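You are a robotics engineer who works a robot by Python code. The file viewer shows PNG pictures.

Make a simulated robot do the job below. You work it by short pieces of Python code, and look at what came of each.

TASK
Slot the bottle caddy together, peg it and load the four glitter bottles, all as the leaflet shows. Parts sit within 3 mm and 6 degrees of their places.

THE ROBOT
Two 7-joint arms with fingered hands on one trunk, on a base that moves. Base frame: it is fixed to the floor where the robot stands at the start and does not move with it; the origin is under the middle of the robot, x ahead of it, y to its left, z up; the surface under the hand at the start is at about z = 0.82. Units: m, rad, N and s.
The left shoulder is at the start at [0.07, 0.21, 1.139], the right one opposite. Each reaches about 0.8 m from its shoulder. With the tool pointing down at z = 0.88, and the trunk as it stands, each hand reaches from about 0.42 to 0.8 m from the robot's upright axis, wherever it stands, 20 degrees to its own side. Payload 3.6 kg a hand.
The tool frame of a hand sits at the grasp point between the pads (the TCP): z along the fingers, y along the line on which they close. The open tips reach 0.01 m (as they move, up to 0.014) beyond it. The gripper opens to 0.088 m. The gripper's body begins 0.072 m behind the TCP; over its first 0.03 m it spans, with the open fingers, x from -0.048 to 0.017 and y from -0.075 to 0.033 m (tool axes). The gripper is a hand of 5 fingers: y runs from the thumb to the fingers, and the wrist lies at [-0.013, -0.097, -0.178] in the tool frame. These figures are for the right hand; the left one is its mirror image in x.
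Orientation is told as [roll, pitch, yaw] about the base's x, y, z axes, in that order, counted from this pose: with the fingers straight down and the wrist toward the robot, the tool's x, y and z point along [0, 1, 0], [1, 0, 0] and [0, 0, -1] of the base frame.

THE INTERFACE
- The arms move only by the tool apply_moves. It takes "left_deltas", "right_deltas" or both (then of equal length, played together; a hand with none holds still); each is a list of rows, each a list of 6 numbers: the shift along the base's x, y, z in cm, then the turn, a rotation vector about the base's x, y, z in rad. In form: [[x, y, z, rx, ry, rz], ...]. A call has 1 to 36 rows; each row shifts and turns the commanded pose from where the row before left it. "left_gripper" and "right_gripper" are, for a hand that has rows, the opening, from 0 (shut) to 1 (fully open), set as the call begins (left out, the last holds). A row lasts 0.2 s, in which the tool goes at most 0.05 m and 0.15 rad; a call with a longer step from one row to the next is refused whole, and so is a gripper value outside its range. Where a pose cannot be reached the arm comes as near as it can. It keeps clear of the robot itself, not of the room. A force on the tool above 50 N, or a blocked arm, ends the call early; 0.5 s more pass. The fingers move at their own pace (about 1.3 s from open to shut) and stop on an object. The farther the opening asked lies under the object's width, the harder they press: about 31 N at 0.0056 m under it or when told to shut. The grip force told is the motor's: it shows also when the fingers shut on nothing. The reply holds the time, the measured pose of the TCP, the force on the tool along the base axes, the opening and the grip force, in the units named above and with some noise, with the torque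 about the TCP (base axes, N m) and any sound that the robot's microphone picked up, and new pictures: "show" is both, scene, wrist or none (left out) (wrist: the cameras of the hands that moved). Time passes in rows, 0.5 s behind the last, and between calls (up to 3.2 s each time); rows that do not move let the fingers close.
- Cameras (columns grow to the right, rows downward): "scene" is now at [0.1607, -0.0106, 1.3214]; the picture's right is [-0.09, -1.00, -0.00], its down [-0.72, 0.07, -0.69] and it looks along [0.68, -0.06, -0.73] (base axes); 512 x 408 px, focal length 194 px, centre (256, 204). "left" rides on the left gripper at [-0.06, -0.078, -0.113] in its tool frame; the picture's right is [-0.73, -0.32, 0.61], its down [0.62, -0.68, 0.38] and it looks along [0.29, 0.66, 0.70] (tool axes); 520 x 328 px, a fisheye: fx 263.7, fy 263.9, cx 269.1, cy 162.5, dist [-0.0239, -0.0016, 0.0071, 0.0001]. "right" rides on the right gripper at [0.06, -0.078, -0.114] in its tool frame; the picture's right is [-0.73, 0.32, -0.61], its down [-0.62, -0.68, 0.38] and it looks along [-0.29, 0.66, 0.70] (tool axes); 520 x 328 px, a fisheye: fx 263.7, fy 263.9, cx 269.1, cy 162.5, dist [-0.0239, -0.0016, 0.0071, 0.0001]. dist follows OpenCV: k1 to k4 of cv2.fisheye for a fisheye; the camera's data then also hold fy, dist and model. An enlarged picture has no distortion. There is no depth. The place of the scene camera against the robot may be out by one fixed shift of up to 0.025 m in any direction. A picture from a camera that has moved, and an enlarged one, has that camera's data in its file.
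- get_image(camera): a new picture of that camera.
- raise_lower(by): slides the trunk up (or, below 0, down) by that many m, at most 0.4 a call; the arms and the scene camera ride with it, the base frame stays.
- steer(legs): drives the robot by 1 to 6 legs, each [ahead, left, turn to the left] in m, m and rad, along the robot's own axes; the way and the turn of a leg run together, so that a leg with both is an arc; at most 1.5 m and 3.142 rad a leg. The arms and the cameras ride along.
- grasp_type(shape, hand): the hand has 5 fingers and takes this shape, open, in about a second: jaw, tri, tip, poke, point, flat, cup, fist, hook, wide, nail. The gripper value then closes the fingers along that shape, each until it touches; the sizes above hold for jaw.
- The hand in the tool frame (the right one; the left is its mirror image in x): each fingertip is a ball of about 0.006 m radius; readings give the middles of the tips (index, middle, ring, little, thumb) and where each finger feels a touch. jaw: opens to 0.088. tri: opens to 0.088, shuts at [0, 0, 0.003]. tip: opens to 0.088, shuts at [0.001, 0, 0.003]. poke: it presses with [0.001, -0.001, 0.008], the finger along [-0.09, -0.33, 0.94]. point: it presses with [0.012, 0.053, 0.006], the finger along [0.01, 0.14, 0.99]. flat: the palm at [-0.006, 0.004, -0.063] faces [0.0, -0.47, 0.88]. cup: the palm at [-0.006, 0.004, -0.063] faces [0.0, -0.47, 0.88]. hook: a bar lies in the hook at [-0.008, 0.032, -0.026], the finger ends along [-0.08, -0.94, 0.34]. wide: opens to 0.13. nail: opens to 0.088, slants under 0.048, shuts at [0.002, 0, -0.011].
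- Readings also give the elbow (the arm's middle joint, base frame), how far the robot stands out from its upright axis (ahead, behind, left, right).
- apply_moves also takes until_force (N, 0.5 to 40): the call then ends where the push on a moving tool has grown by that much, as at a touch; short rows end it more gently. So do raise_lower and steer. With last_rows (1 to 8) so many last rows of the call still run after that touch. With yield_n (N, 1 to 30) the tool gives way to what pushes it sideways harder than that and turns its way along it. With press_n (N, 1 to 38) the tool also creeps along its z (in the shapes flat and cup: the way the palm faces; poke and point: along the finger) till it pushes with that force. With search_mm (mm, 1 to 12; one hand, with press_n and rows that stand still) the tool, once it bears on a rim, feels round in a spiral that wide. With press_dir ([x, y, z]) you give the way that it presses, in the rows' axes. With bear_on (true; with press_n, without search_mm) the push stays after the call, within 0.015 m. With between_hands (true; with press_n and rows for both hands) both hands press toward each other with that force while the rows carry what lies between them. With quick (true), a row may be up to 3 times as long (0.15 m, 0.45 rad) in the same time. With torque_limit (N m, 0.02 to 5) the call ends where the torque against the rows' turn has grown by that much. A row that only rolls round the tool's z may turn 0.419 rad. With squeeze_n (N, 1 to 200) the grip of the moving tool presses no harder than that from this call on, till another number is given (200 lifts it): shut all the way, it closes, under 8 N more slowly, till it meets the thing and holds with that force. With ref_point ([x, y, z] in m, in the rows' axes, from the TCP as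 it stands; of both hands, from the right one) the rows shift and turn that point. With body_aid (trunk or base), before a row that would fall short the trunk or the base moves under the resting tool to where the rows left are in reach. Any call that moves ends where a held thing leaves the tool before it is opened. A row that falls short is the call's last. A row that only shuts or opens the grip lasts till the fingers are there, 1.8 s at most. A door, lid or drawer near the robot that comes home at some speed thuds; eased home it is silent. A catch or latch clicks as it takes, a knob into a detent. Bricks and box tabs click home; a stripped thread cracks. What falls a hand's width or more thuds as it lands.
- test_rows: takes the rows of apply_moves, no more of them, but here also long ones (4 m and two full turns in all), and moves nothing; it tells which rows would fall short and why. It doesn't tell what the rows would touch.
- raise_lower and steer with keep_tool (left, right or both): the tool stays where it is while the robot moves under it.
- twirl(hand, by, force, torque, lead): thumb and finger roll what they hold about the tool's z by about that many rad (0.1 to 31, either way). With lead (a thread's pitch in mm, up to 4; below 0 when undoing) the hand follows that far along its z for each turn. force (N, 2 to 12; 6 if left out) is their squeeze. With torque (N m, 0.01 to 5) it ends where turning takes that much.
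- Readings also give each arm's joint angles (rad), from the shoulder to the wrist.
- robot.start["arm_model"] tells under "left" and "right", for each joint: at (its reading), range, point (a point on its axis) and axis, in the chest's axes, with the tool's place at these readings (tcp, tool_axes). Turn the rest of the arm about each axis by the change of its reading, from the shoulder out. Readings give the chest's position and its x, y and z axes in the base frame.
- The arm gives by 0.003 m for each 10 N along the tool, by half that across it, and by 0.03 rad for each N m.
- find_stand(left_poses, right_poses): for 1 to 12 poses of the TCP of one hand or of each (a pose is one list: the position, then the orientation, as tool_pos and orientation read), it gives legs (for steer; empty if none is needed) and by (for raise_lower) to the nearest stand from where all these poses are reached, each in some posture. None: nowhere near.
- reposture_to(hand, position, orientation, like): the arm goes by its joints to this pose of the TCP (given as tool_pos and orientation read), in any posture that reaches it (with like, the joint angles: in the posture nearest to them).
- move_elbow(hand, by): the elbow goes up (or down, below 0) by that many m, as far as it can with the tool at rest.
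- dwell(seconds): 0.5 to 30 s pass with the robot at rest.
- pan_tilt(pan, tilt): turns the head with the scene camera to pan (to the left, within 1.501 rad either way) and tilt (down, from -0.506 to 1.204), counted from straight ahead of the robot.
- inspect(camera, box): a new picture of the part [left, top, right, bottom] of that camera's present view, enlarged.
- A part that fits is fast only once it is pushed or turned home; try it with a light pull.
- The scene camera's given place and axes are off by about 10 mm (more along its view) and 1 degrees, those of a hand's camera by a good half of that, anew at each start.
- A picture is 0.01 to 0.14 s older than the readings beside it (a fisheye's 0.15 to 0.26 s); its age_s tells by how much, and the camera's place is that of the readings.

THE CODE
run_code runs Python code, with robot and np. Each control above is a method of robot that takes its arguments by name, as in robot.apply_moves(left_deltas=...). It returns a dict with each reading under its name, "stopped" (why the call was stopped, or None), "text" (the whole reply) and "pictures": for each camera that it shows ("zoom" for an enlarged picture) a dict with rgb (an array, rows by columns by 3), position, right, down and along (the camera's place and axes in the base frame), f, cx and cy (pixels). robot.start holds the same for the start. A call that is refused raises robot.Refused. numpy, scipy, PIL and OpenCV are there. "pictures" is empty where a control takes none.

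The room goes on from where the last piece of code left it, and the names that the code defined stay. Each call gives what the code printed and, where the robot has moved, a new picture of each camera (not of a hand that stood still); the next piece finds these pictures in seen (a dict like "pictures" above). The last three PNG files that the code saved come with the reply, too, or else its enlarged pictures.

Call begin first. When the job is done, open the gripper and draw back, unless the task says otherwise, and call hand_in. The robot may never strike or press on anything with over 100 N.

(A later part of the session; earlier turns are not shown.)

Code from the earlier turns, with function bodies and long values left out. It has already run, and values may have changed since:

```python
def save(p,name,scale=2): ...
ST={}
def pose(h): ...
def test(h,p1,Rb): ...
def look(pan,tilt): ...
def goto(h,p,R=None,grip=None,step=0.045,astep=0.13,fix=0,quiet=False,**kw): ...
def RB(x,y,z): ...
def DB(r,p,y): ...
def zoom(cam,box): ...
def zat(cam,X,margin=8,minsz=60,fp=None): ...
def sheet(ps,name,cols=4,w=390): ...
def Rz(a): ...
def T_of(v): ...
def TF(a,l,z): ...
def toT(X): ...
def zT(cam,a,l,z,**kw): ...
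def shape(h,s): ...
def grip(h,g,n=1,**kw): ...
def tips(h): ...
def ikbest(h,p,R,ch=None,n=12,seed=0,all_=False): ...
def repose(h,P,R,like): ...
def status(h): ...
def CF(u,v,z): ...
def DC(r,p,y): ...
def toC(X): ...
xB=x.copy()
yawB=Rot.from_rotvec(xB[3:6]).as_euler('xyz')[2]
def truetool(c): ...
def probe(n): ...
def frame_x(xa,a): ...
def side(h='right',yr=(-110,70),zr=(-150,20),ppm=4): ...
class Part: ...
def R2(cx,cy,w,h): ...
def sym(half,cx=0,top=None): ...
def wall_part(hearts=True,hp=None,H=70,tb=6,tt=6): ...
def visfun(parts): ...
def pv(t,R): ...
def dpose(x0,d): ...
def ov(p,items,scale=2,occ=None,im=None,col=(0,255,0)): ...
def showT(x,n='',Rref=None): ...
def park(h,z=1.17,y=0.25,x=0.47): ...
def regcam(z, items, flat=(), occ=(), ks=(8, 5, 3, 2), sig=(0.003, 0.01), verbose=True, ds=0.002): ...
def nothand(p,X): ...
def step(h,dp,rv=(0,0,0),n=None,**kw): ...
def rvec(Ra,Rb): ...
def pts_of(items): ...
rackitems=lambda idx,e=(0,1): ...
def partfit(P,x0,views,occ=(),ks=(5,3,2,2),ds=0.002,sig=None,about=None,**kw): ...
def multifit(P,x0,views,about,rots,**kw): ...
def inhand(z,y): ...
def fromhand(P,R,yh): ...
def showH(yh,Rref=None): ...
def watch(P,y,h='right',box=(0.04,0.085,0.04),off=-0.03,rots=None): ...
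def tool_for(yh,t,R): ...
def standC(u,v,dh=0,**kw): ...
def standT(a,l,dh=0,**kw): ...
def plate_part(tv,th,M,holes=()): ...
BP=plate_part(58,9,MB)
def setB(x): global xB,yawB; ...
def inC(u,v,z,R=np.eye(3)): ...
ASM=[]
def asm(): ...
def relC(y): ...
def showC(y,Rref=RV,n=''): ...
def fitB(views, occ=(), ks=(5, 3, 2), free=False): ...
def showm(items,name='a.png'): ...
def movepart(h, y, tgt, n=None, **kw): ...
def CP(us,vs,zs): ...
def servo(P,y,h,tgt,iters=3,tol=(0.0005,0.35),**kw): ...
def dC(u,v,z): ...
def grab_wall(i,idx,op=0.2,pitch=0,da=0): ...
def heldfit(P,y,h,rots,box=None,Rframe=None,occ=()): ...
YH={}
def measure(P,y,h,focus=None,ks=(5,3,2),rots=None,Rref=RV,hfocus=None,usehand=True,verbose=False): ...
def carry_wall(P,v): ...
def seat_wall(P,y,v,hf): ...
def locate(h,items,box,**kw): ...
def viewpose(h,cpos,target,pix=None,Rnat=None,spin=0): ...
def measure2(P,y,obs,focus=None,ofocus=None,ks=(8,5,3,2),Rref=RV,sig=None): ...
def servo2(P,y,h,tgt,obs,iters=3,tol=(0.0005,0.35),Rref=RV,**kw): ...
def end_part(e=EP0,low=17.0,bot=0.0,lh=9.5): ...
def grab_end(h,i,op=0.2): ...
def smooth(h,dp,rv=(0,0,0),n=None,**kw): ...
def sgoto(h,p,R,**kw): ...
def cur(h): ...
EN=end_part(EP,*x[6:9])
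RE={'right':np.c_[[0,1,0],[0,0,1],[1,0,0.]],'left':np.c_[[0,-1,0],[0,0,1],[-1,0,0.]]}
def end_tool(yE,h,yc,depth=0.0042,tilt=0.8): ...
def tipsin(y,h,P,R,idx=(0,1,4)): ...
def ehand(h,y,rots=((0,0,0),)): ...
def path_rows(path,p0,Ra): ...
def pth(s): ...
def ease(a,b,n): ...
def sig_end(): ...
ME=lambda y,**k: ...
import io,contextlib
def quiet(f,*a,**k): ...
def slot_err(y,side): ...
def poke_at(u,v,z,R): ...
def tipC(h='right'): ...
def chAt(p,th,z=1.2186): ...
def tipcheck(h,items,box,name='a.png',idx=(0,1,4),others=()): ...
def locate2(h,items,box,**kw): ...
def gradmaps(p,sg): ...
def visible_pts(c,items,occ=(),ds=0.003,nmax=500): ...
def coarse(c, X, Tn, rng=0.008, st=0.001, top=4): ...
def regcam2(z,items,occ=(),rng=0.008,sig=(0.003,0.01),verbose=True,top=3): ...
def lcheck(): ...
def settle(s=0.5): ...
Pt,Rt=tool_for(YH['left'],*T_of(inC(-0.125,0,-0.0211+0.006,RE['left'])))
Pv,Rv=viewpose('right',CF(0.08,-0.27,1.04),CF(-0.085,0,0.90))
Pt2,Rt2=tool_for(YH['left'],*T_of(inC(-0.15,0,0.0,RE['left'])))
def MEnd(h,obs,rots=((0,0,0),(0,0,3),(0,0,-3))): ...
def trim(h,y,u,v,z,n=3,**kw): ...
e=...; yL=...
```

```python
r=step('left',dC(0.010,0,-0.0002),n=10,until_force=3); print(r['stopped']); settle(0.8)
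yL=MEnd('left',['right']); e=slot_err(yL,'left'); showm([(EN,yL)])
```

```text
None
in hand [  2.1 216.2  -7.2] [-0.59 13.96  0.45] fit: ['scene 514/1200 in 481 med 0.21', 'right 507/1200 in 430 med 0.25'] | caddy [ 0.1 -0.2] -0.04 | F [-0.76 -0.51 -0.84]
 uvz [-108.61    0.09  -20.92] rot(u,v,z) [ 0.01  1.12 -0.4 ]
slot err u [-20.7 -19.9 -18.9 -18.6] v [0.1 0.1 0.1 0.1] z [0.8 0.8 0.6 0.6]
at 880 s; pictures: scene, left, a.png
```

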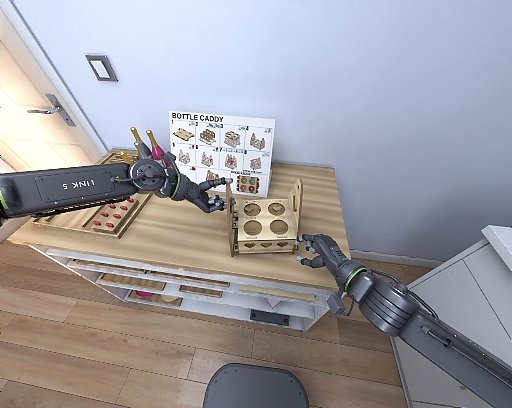

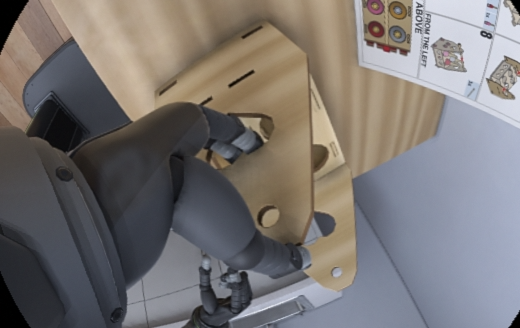

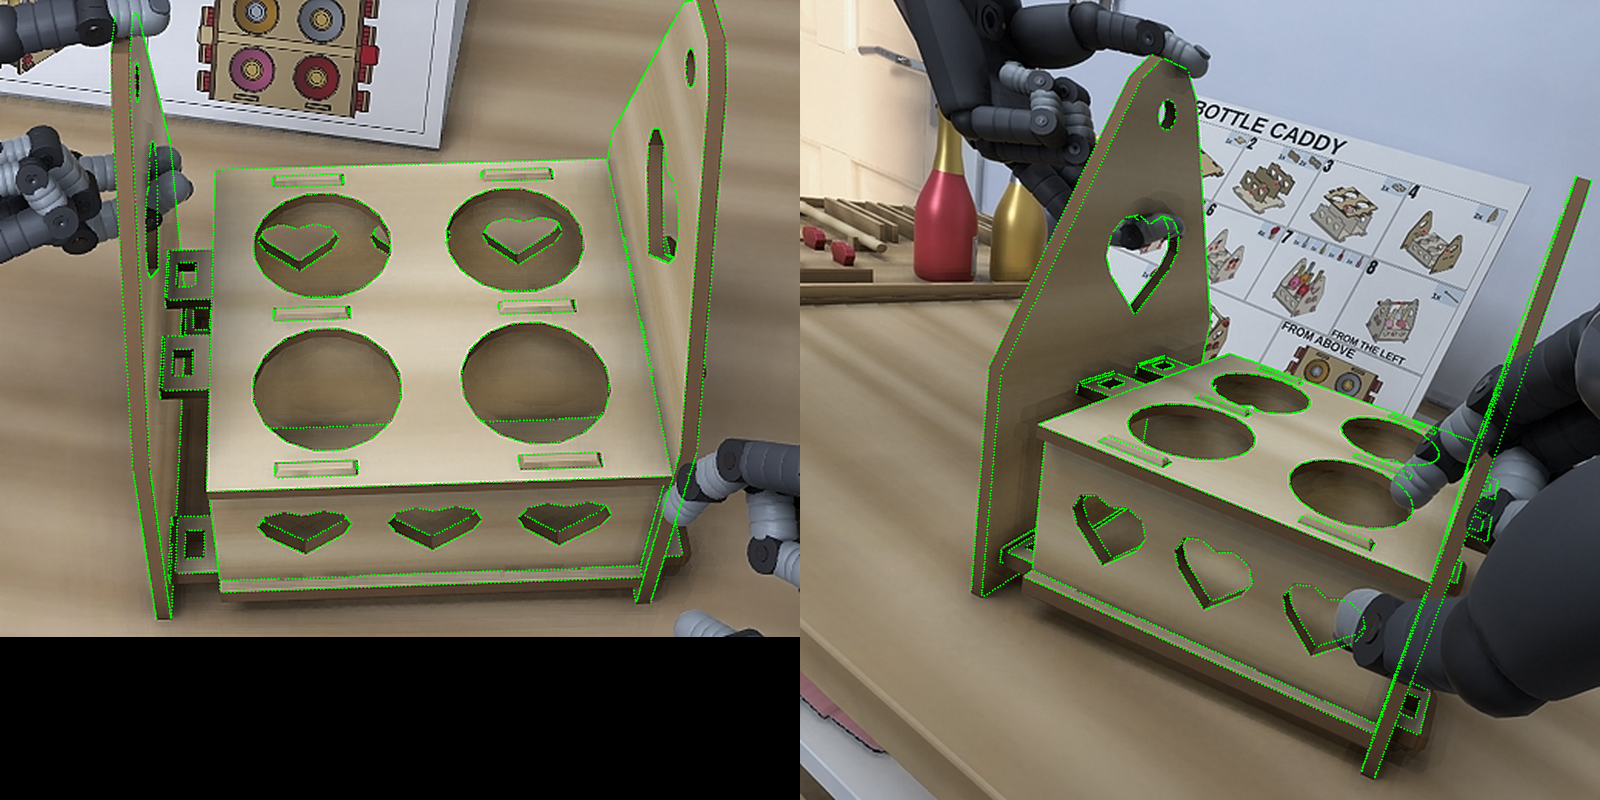

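```python
r=step('left',dC(0.002,0,-0.0003),dC(0,-np.radians(2.0),0),n=6,until_force=3); print(r['stopped']); settle(0.8)
yL=MEnd('left',['right']); e=slot_err(yL,'left'); status('left')
zr=zat('right',CP([-0.115,-0.085],[-0.085,-0.035],[-0.025,0.01])); zr2=zat('right',CP([-0.115,-0.085],[-0.045,0.045],[0.06,0.09])); sheet([zr,zr2],'a.png',2,800)
```

```text
None
in hand [  1.9 215.9  -6.4] [-0.34 15.39  0.53] fit: ['scene 526/1200 in 470 med 0.22', 'right 479/1200 in 427 med 0.23'] | caddy [-0.1  0. ] 0.02 | F [-0.09 -0.68  0.6 ]
 uvz [-97.84  -0.46 -21.07] rot(u,v,z) [-0.08 -1.34 -1.86]
slot err u [-12.1  -8.4 -12.8 -11.3] v [-0.4 -0.5 -0.3 -0.3] z [0.7 0.6 0.5 0.4]
left pos [ 0.6636 -0.4236  1.0389] ori [154.8  88.3 -80.7] F [-0.67, -0.16, 0.6] T [0.06, 0.04, -0.02] gap 0.0614 grip 5.1 touch [[-0.0068, 0.0372, -0.0038], [0.0043, 0.0405, -0.007], None, None, [-0.0015, -0.0314, -0.0041]]
at 882 s; pictures: scene, left, a.png
```

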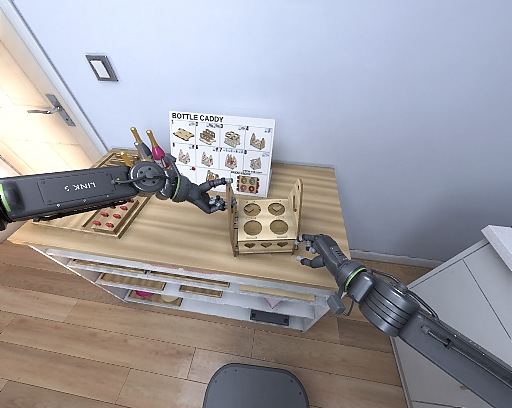

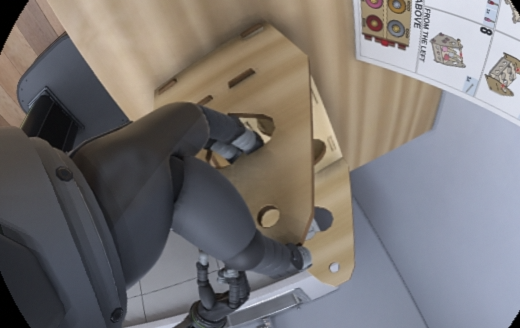

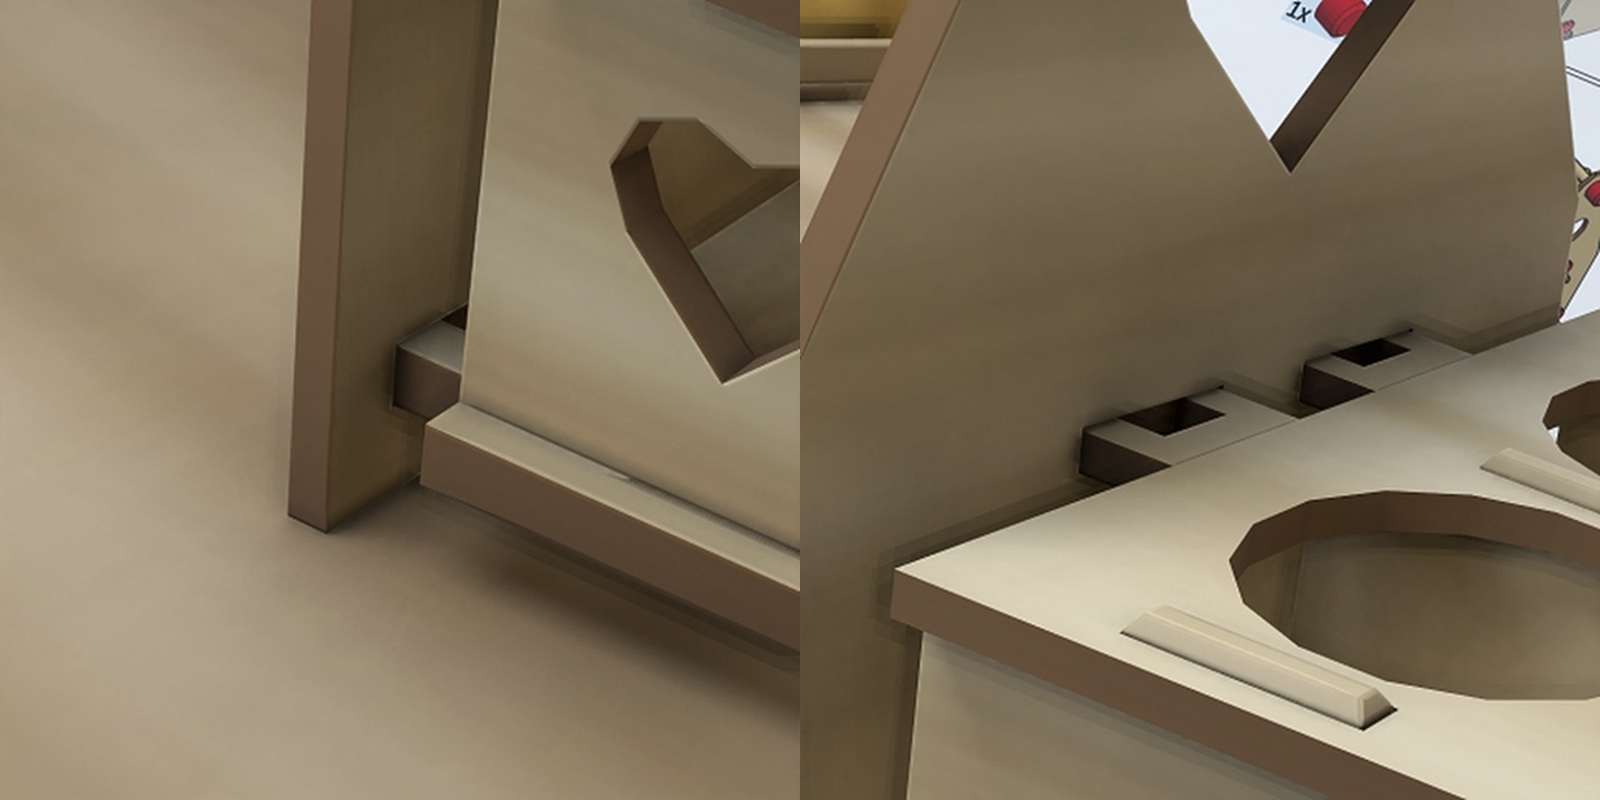

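```python
r=step('left',dC(0.008,0.0004,0.0006),dC(0,np.radians(0.5),np.radians(2.0)),n=8,until_force=3); print(r['stopped']); settle(0.8)
yL=MEnd('left',['right']); e=slot_err(yL,'left'); status('left')
r=step('left',dC(0.0055,0.0,0.0),dC(0,0,np.radians(0.5)),n=6,until_force=3); print(r['stopped']); settle(0.8)
yL=MEnd('left',['right']); e=slot_err(yL,'left'); status('left'); showm([(EN,yL)])
```

```text
None
in hand [  1.9 216.3  -5.9] [-0.14 15.9   0.46] fit: ['scene 444/1200 in 417 med 0.24', 'right 450/1200 in 385 med 0.20'] | caddy [ 0.1 -0. ] -0.01 | F [-0.53 -0.07 -1.12]
 uvz [-91.06   0.05 -21.19] rot(u,v,z) [ 0.1  -1.13 -0.67]
slot err u [-4.1 -2.7 -5.2 -4.7] v [ 0.   0.  -0.1 -0.1] z [0.5 0.7 0.3 0.4]
left pos [ 0.6679 -0.4311  1.0381] ori [151.1  88.7 -82.6] F [-0.25, 0.47, -1.12] T [0.06, -0.03, 0.02] gap 0.0613 grip 5.3 touch [[-0.0071, 0.038, -0.0043], [0.0056, 0.0397, -0.0058], None, None, [-0.0007, -0.0314, -0.0041]]
None
in hand [  1.6 216.2  -7.7] [-0.58 15.78  0.52] fit: ['scene 420/1200 in 395 med 0.22', 'right 434/1200 in 362 med 0.20'] | caddy [-0.  0.] 0.0 | F [-0.44 -0.32 -0.86]
 uvz [-87.97  -0.17 -21.2 ] rot(u,v,z) [ 0.09 -0.47  0.04]
slot err u [-0.1 -0.2 -0.7 -0.8] v [-0.2 -0.2 -0.3 -0.3] z [0.5 0.6 0.3 0.4]
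left pos [ 0.6701 -0.4364  1.0382] ori [147.8  88.8 -85.5] F [-0.46, 0.3, -0.86] T [0.06, 0.01, 0.03] gap 0.0614 grip 5.2 touch [[-0.0062, 0.0393, -0.0099], [0.0053, 0.0412, -0.0064], None, None, [-0.0017, -0.0329, -0.0041]]
at 888 s; pictures: scene, left, a.png
```

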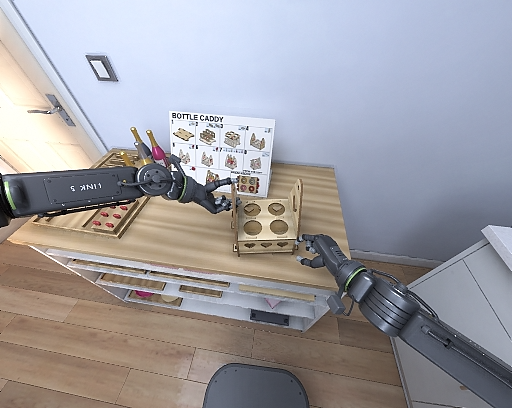

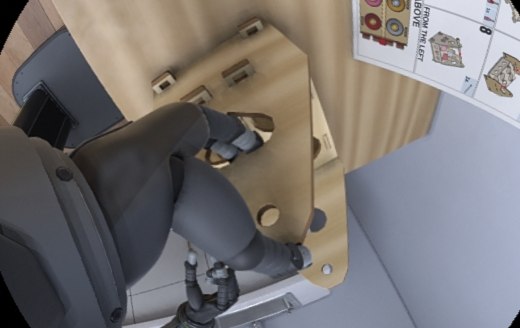

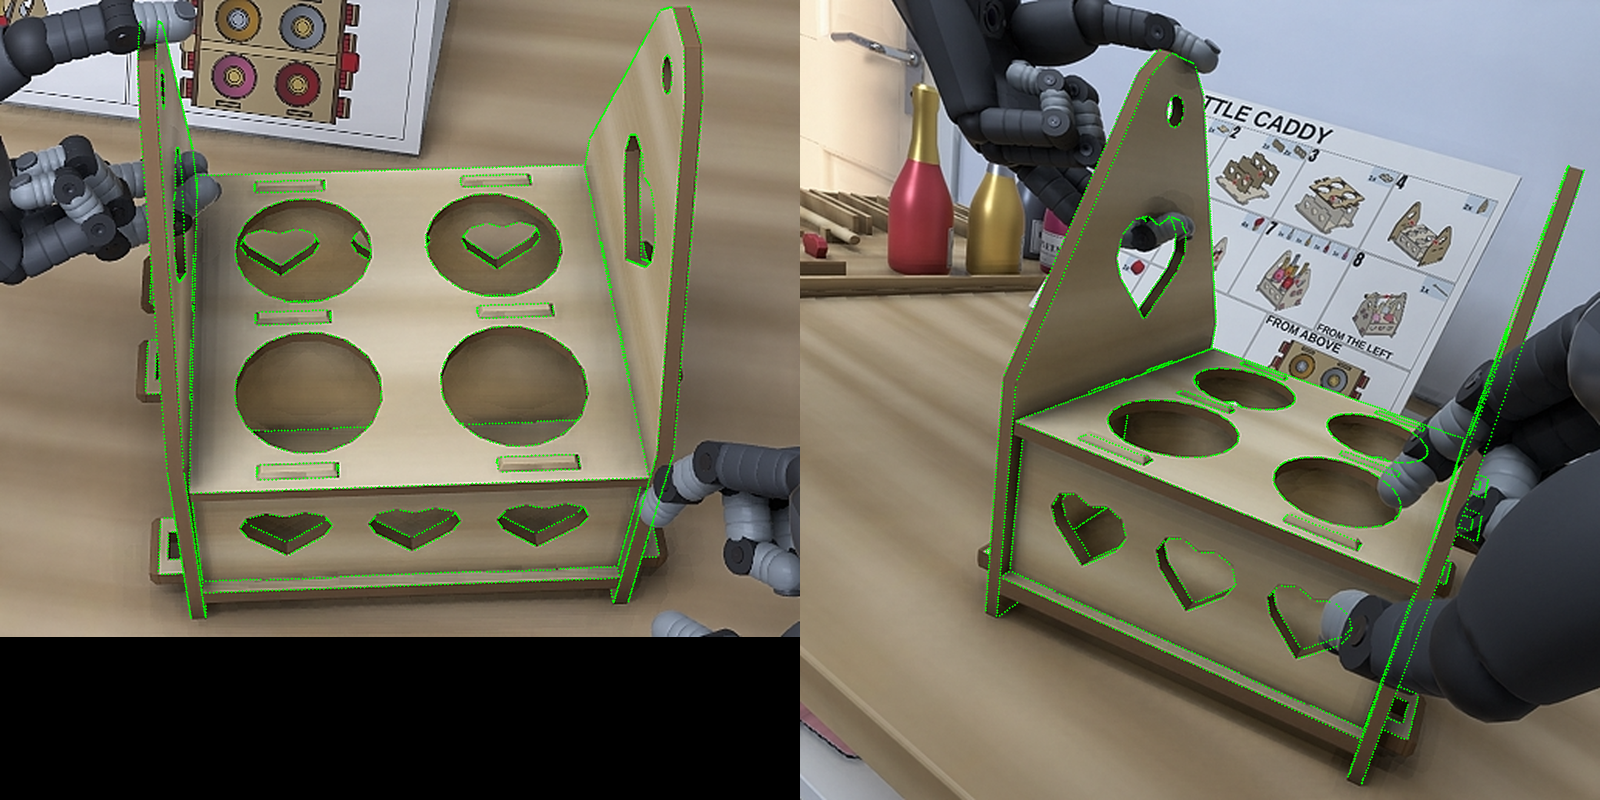

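```python
step('left',dC(0.001,0,0.0),n=2,until_force=3)
grip('left',1.0,n=5); step('left',[0,0,-0.003],n=3); settle(0.8); status('left'); print(tips('left'))
yL=quiet(measure2,EN,yL,['right'],Rref=RE['left'],ks=(4,3,2)); slot_err(yL,'left')
P,R=locate2('left',asm()+[(EN,yL)],pts_of([(EN,yL)]),top=4); print(tipsin(yL,'left',P,R))
zr=zat('right',CP([-0.12,-0.06],[-0.035,0.035],[0.11,0.25])); sheet([zr,ov(locate.c,[(EN,yL)])],'a.png',2,800)
```

```text
left pos [ 0.6701 -0.438   1.0356] ori [148.   88.8 -85.3] F [0.04, -0.17, 0.0] T [-0.05, -0.01, 0.0] gap 0.0856 grip 0.2 touch None
[[-0.0072  0.0502  0.0019]
 [ 0.0072  0.0497  0.0035]
 [ 0.021  -0.0059 -0.0477]
 [ 0.0309 -0.0069 -0.0512]
 [-0.0003 -0.05    0.0013]]
caddy moved [0.03 0.02] mm 0.02 deg
 uvz [-88.23  -0.22 -21.24] rot(u,v,z) [ 0.13  0.11 -0.  ]
slot err u [-0.2 -0.2 -0.1 -0. ] v [-0.3 -0.3 -0.4 -0.4] z [0.4 0.6 0.3 0.4]
fit: ['left 863/6155 in 733 med 0.26']
  starts [(323, 436), (328, 437), (328, 436), (327, 435)] corr mm [ 1.4  2.7 -1.4] deg [ 0.05 -0.06  0.  ]
[[-9.9, 163.7, -8.8], [3.5, 164.4, -14.2], [-3.9, 263.9, -7.7]]
at 892 s; pictures: scene, left, a.png
```

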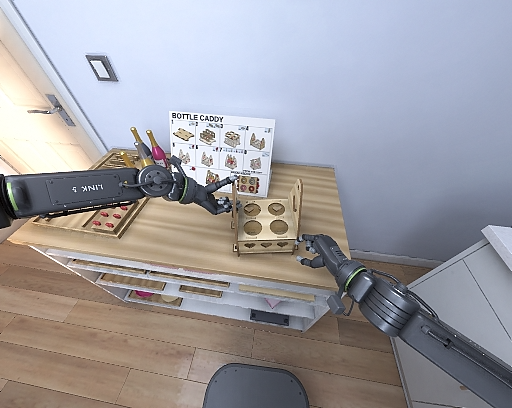

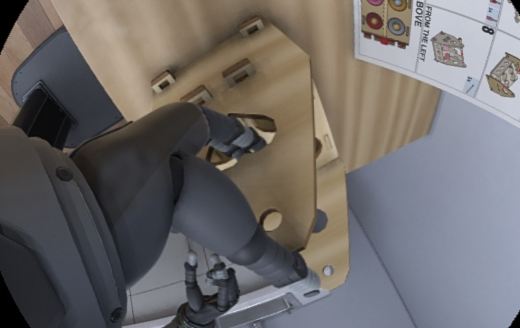

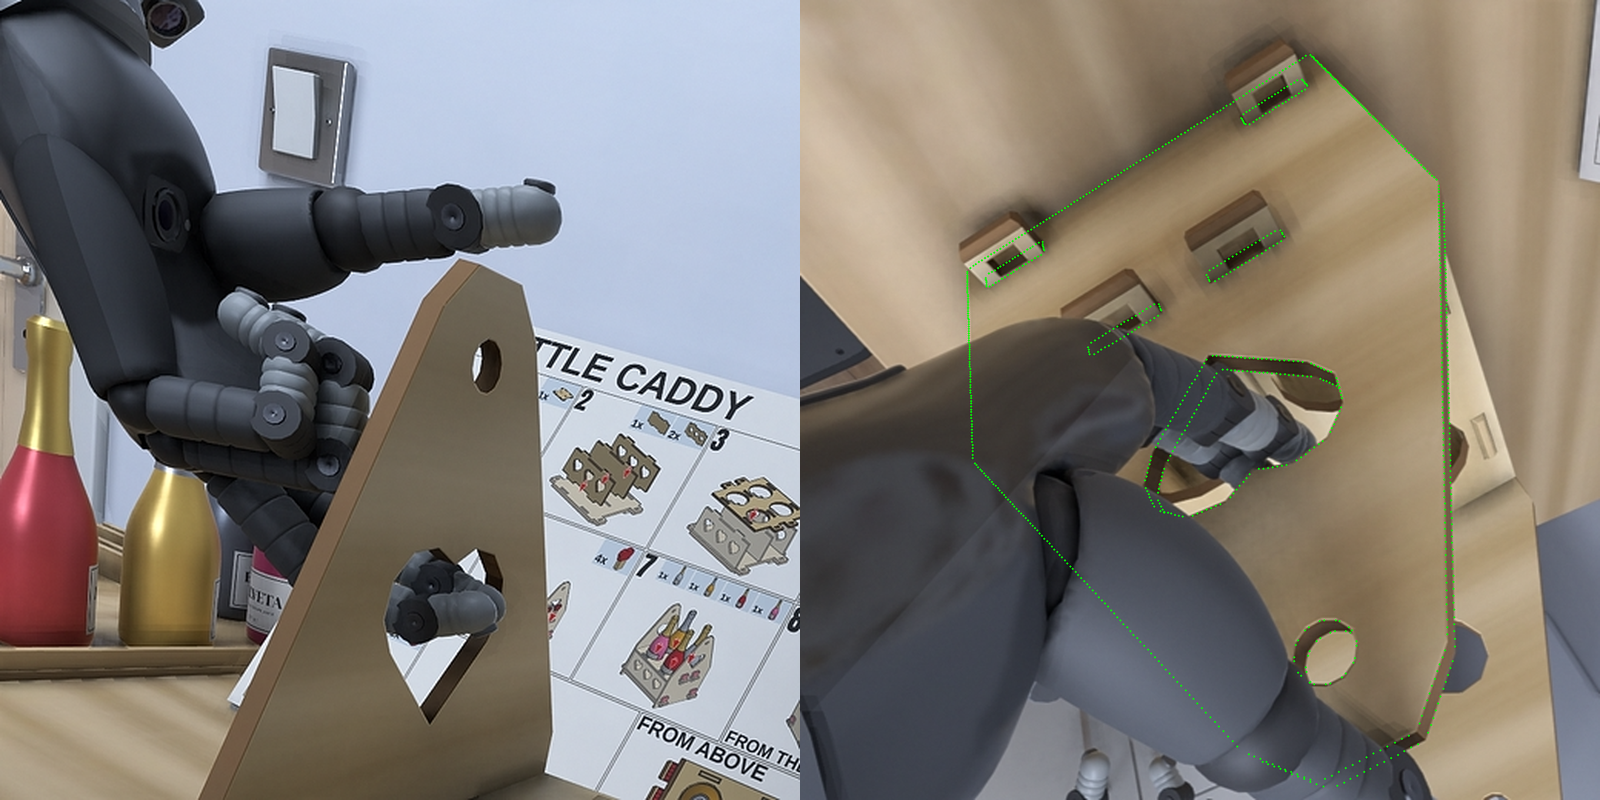

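```python
r=step('left',dC(-0.03,0,0.0),n=10,until_force=3); print(r['stopped']); step('left',dC(-0.07,0,0.02),n=5); settle(0.7)
yL=quiet(measure2,EN,yL,['right','left'],Rref=RE['left'],ks=(4,3,2)); slot_err(yL,'left'); showm([(EN,yL)])
```

```text
None
caddy moved [-0.02 -0.09] mm 0.0 deg
 uvz [-87.95  -0.78 -21.13] rot(u,v,z) [-0.19  0.   -0.02]
slot err u [0.  0.1 0.  0.1] v [-0.7 -0.7 -0.5 -0.5] z [0.8 0.4 0.5 0.3]
at 897 s; pictures: scene, left, a.png
```

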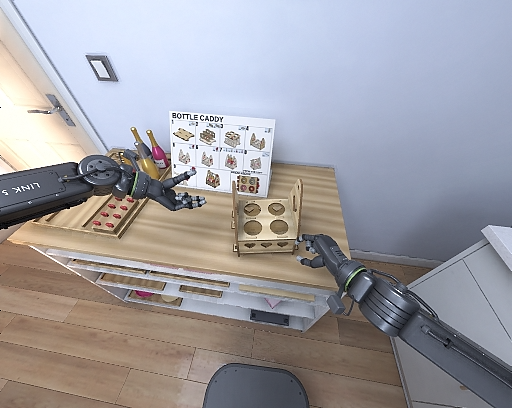

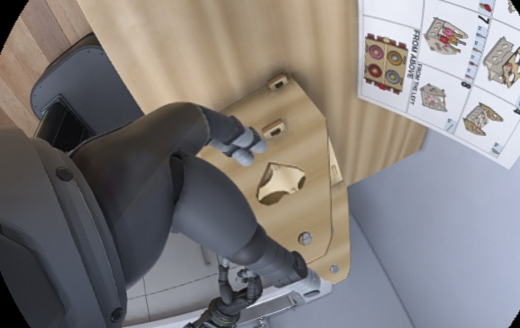

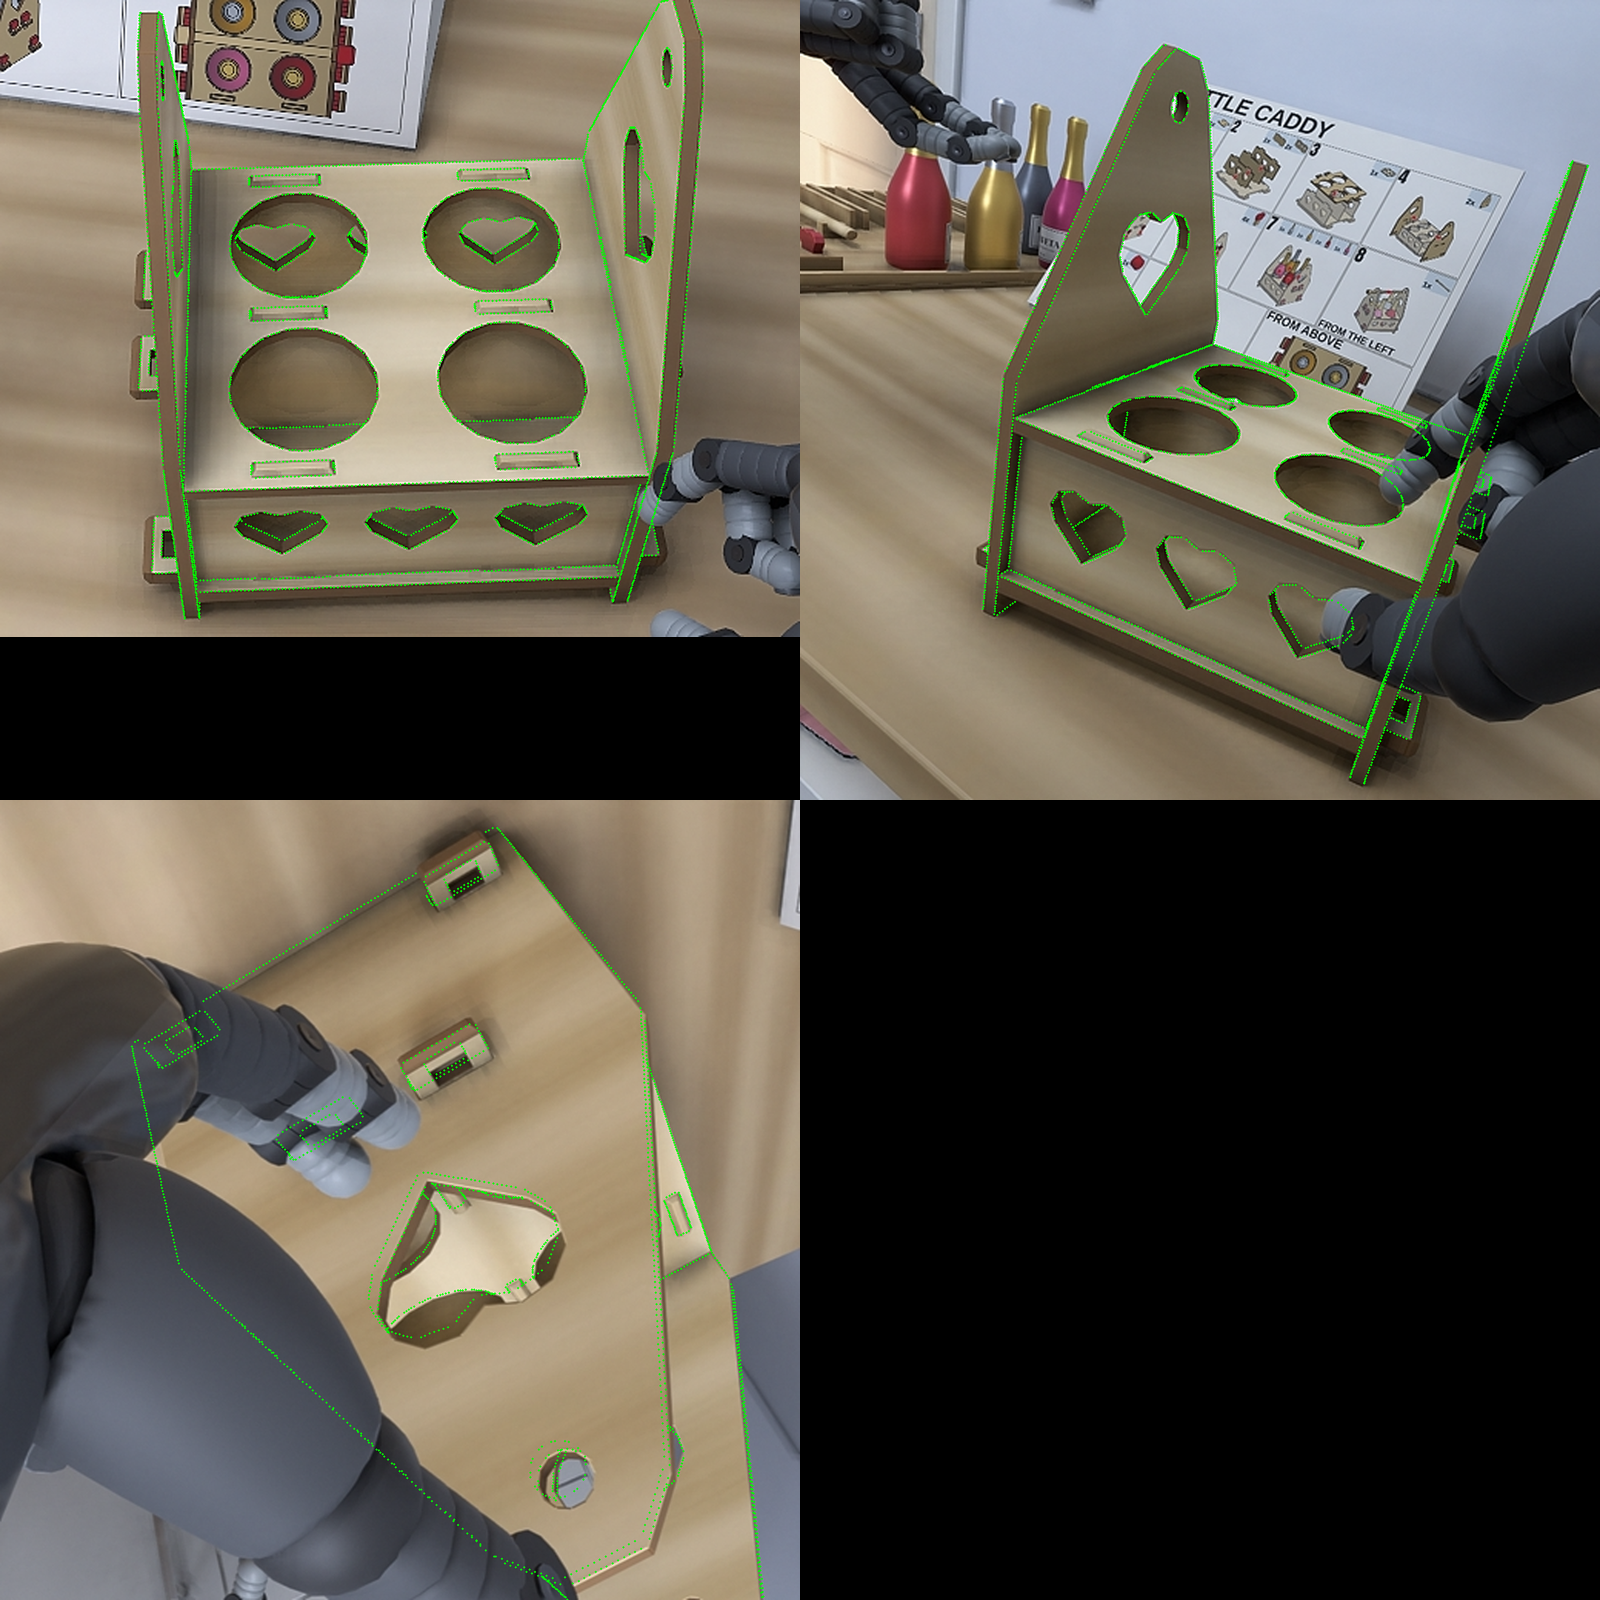

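```python
ASM.append((EN,pv([-0.0882,0,-0.0211],RE['left'])))
goto('right',pose('right')[0]+dC(0.08,-0.03,0.2)); park('right',z=1.2,x=0.43)
goto('left',CF(-0.30,-0.08,1.2))
Pk,Rk=RB(0.45,0.3,1.22),DB(-10,-20,-15)
for m,q,e in ikbest('left',Pk,Rk,all_=True,n=16)[:5]: print(round(m,2),q.round(2))
print(ST['left_joint angles'],toC(Pk),test('left',Pk,Rk)['text'][:300])
z=zoom('scene',[165,105,280,200]); save(z,'a.png',2.5)
```

```text
>> right hand out of reach, approached as far as the arm can: row 3 (row 3: joint 4 at its end (1 is at the shoulder); short by 0.011 m and 0.0 rad)
right at [ 0.5912 -0.6809  1.0762] [ 32.3 -28.9  22.2] err mm [  2.   39.  -91.5] deg 0.48 F [0.0, 0.4, 0.4] q [0.222, 1.218, -0.613, 2.513, 0.215, -0.576, 1.422]
  >> right hand out of reach, approached as far as the arm can: row 1 (row 1: joint 4 at its end (1 is at the shoulder); short by 0.032 m and 0.07 rad)
right at [ 0.5932 -0.6839  1.0782] [ 31.8 -28.8  22.5] err mm [ -39.6  125.5 -121.8] deg 21.99 F [0.1, 0.5, -0.7] q [0.232, 1.236, -0.611, 2.515, 0.232, -0.574, 1.419]
left at [ 0.5143 -0.2624  1.1999] [146.1  88.7 -87.2] err mm [ 0.4 -0.2 -0.1] deg 0.17 F [-0.1, -0.4, -0.7] q [1.517, 1.674, -1.421, 1.953, -0.749, 1.089, -1.033]
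0.27 [-0.24  1.45  0.63  2.24 -1.65  0.96 -2.69]
0.27 [-0.21  1.45  0.6   2.24  1.49 -0.97  0.45]
0.27 [ 0.65  1.75 -0.42  2.24  1.61 -0.68  0.45]
0.27 [ 0.67  1.75 -0.43  2.24 -1.53  0.68 -2.69]
0.18 [ 0.15  2.39 -0.33  2.24  0.34  0.13  1.99]
[1.517, 1.674, -1.421, 1.953, -0.749, 1.089, -1.033] [-0.2879 -0.0665  1.22  ] every row is in reach
left fingertips at the last pose, as now bent (base frame): [[0.578, -0.278, 1.236], [0.579, -0.264, 1.233], [0.512, -0.239, 1.258], [0.51, -0.228, 1.261], [0.484, -0.266, 1.202]]
at 901 s; pictures: scene, right, left, a.png
```

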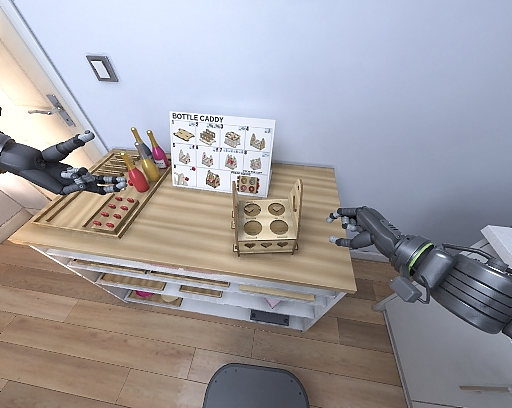

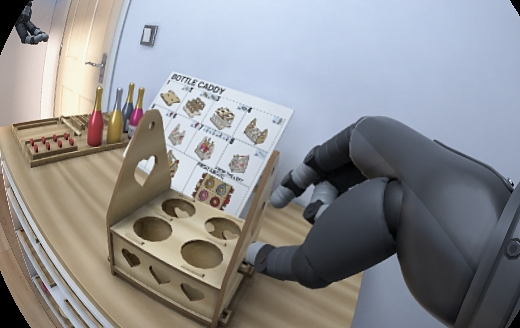

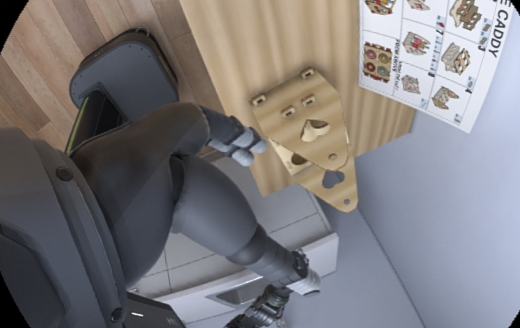

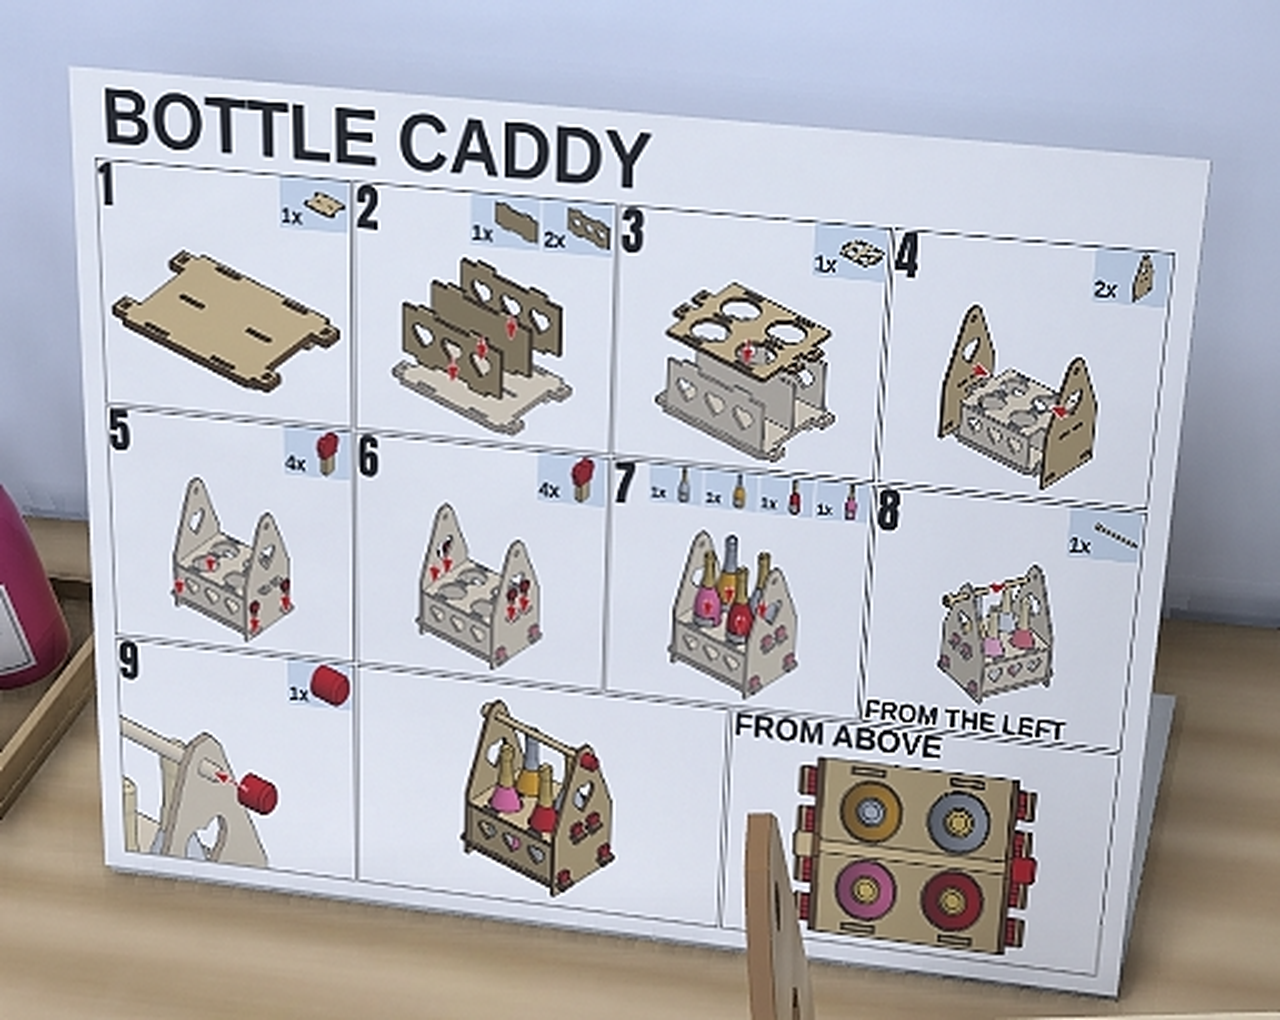

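```python
goto('right',pose('right')[0]+dC(0.1,0.03,0.03)); park('right',z=1.2,x=0.45,y=0.3)
repose('left',Pk,Rk,[0.65,1.75,-0.42,2.24,1.61,-0.68,0.45]); shape('left','tip'); grip('left',0.35)
Z=[zoom('scene',b) for b in([170,135,220,175],[195,160,245,200])]; sheet(Z,'a.png',2,900)
```

```text
right at [ 0.6565 -0.7686  1.109 ] [ 31.7 -28.8  22.5] err mm [-0.8 -2.3  1.2] deg 0.0 F [0.3, 0.7, 0.1] q [0.271, 1.569, -0.548, 2.292, 0.565, -0.152, 1.354]
right at [ 0.6631 -0.8534  1.1991] [ 10.  -20.1  28. ] err mm [-0.3  0.4 -0.9] deg 0.22 F [-1.2, -0.1, -0.6] q [0.094, 2.447, -0.398, 2.264, 1.147, 0.188, 1.168]
left [0.5301, -0.2687, 1.2198] [-10.  -20.   -2.1] [0.714, 1.756, -0.48, 2.251, 1.618, -0.675, 0.449] elbow [0.0983, -0.1442, 1.3138]
at 909 s; pictures: scene, right, left, a.png
```

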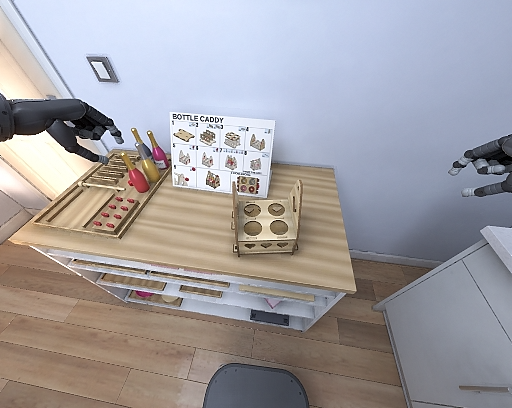

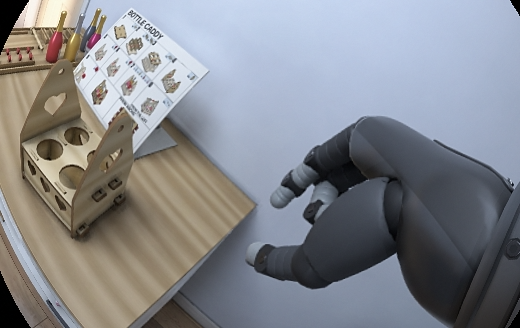

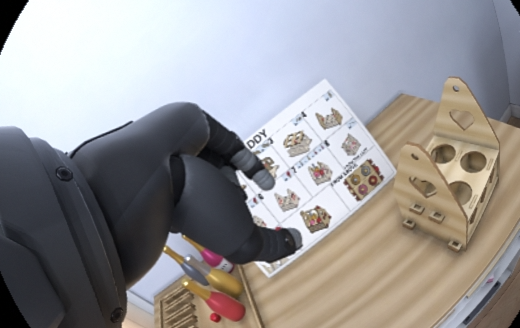

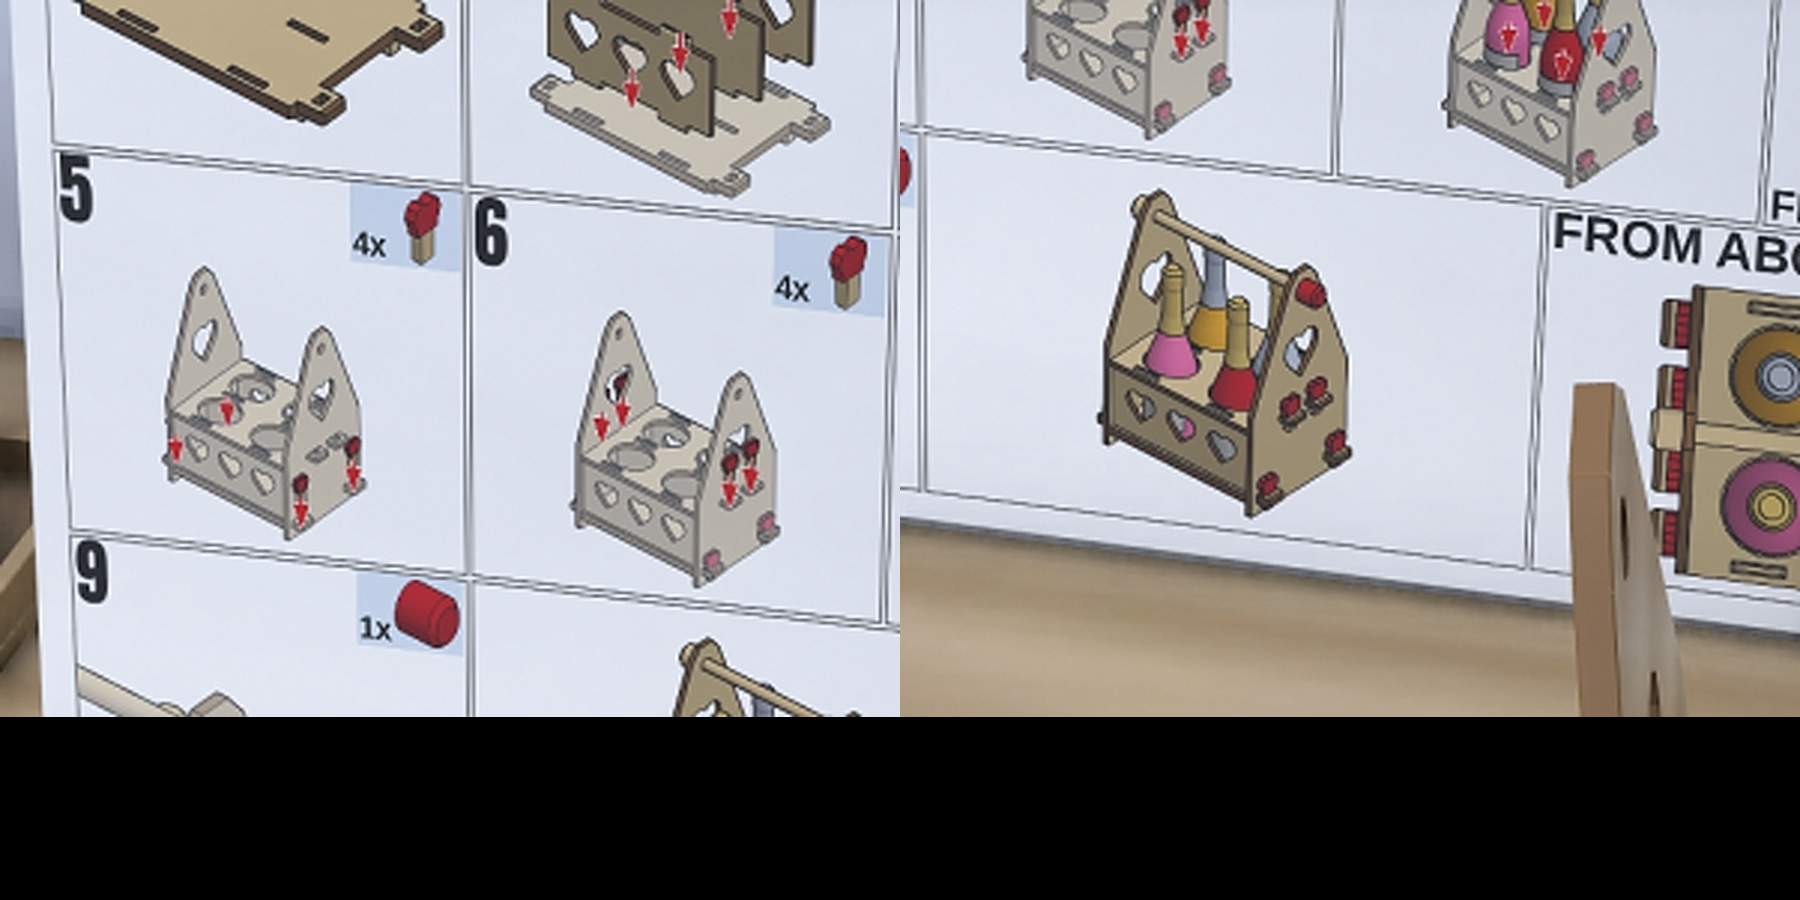

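```python
Pk,Rk=RB(0.45,-0.25,1.2),DB(10,-20,15)
repose('right',Pk,Rk,[0.75,1.5,-0.45,2.3,1.4,-0.9,0.66])
standT(-0.47,-0.30,0); s=look(0.2,0.9); settle()
PH=TF(0.0,-0.165,0.85)
Pv,Rv=viewpose('right',TF(-0.17,-0.30,0.97),TF(-0.03,-0.165,0.85)); print(toT(Pv),test('right',Pv,Rv)['text'][:300])
Pl,Rl=viewpose('left',TF(-0.16,-0.03,0.98),TF(-0.03,-0.165,0.85)); print(toT(Pl),test('left',Pl,Rl)['text'][:300])
zs=zT('scene',[-0.11,0.1],[-0.23,-0.10],[0.83,0.87]); save(zs,'a.png',2)
```

```text
right [0.652, -0.8055, 1.1993] [ 10.3 -19.7  27.8] [0.679, 1.593, -0.428, 2.354, 1.339, -0.805, 0.7] elbow [0.3622, -1.1432, 1.2764]
base [ 0.1647 -0.17    0.159 ] asked [ 0.1686 -0.1693  0.1597]
[-0.0582 -0.275   0.8794] every row is in reach
right fingertips at the last pose, as now bent (base frame): [[0.589, -0.072, 0.885], [0.569, -0.11, 0.908], [0.573, -0.125, 0.905], [0.576, -0.136, 0.905], [0.555, -0.086, 0.871]]
[-0.05   -0.0644  0.8777] every row is in reach
left fingertips at the last pose, as now bent (base frame): [[0.568, 0.127, 0.881], [0.537, 0.156, 0.907], [0.536, 0.172, 0.906], [0.536, 0.183, 0.906], [0.525, 0.131, 0.87]]
at 915 s; pictures: scene, right, left, a.png
```

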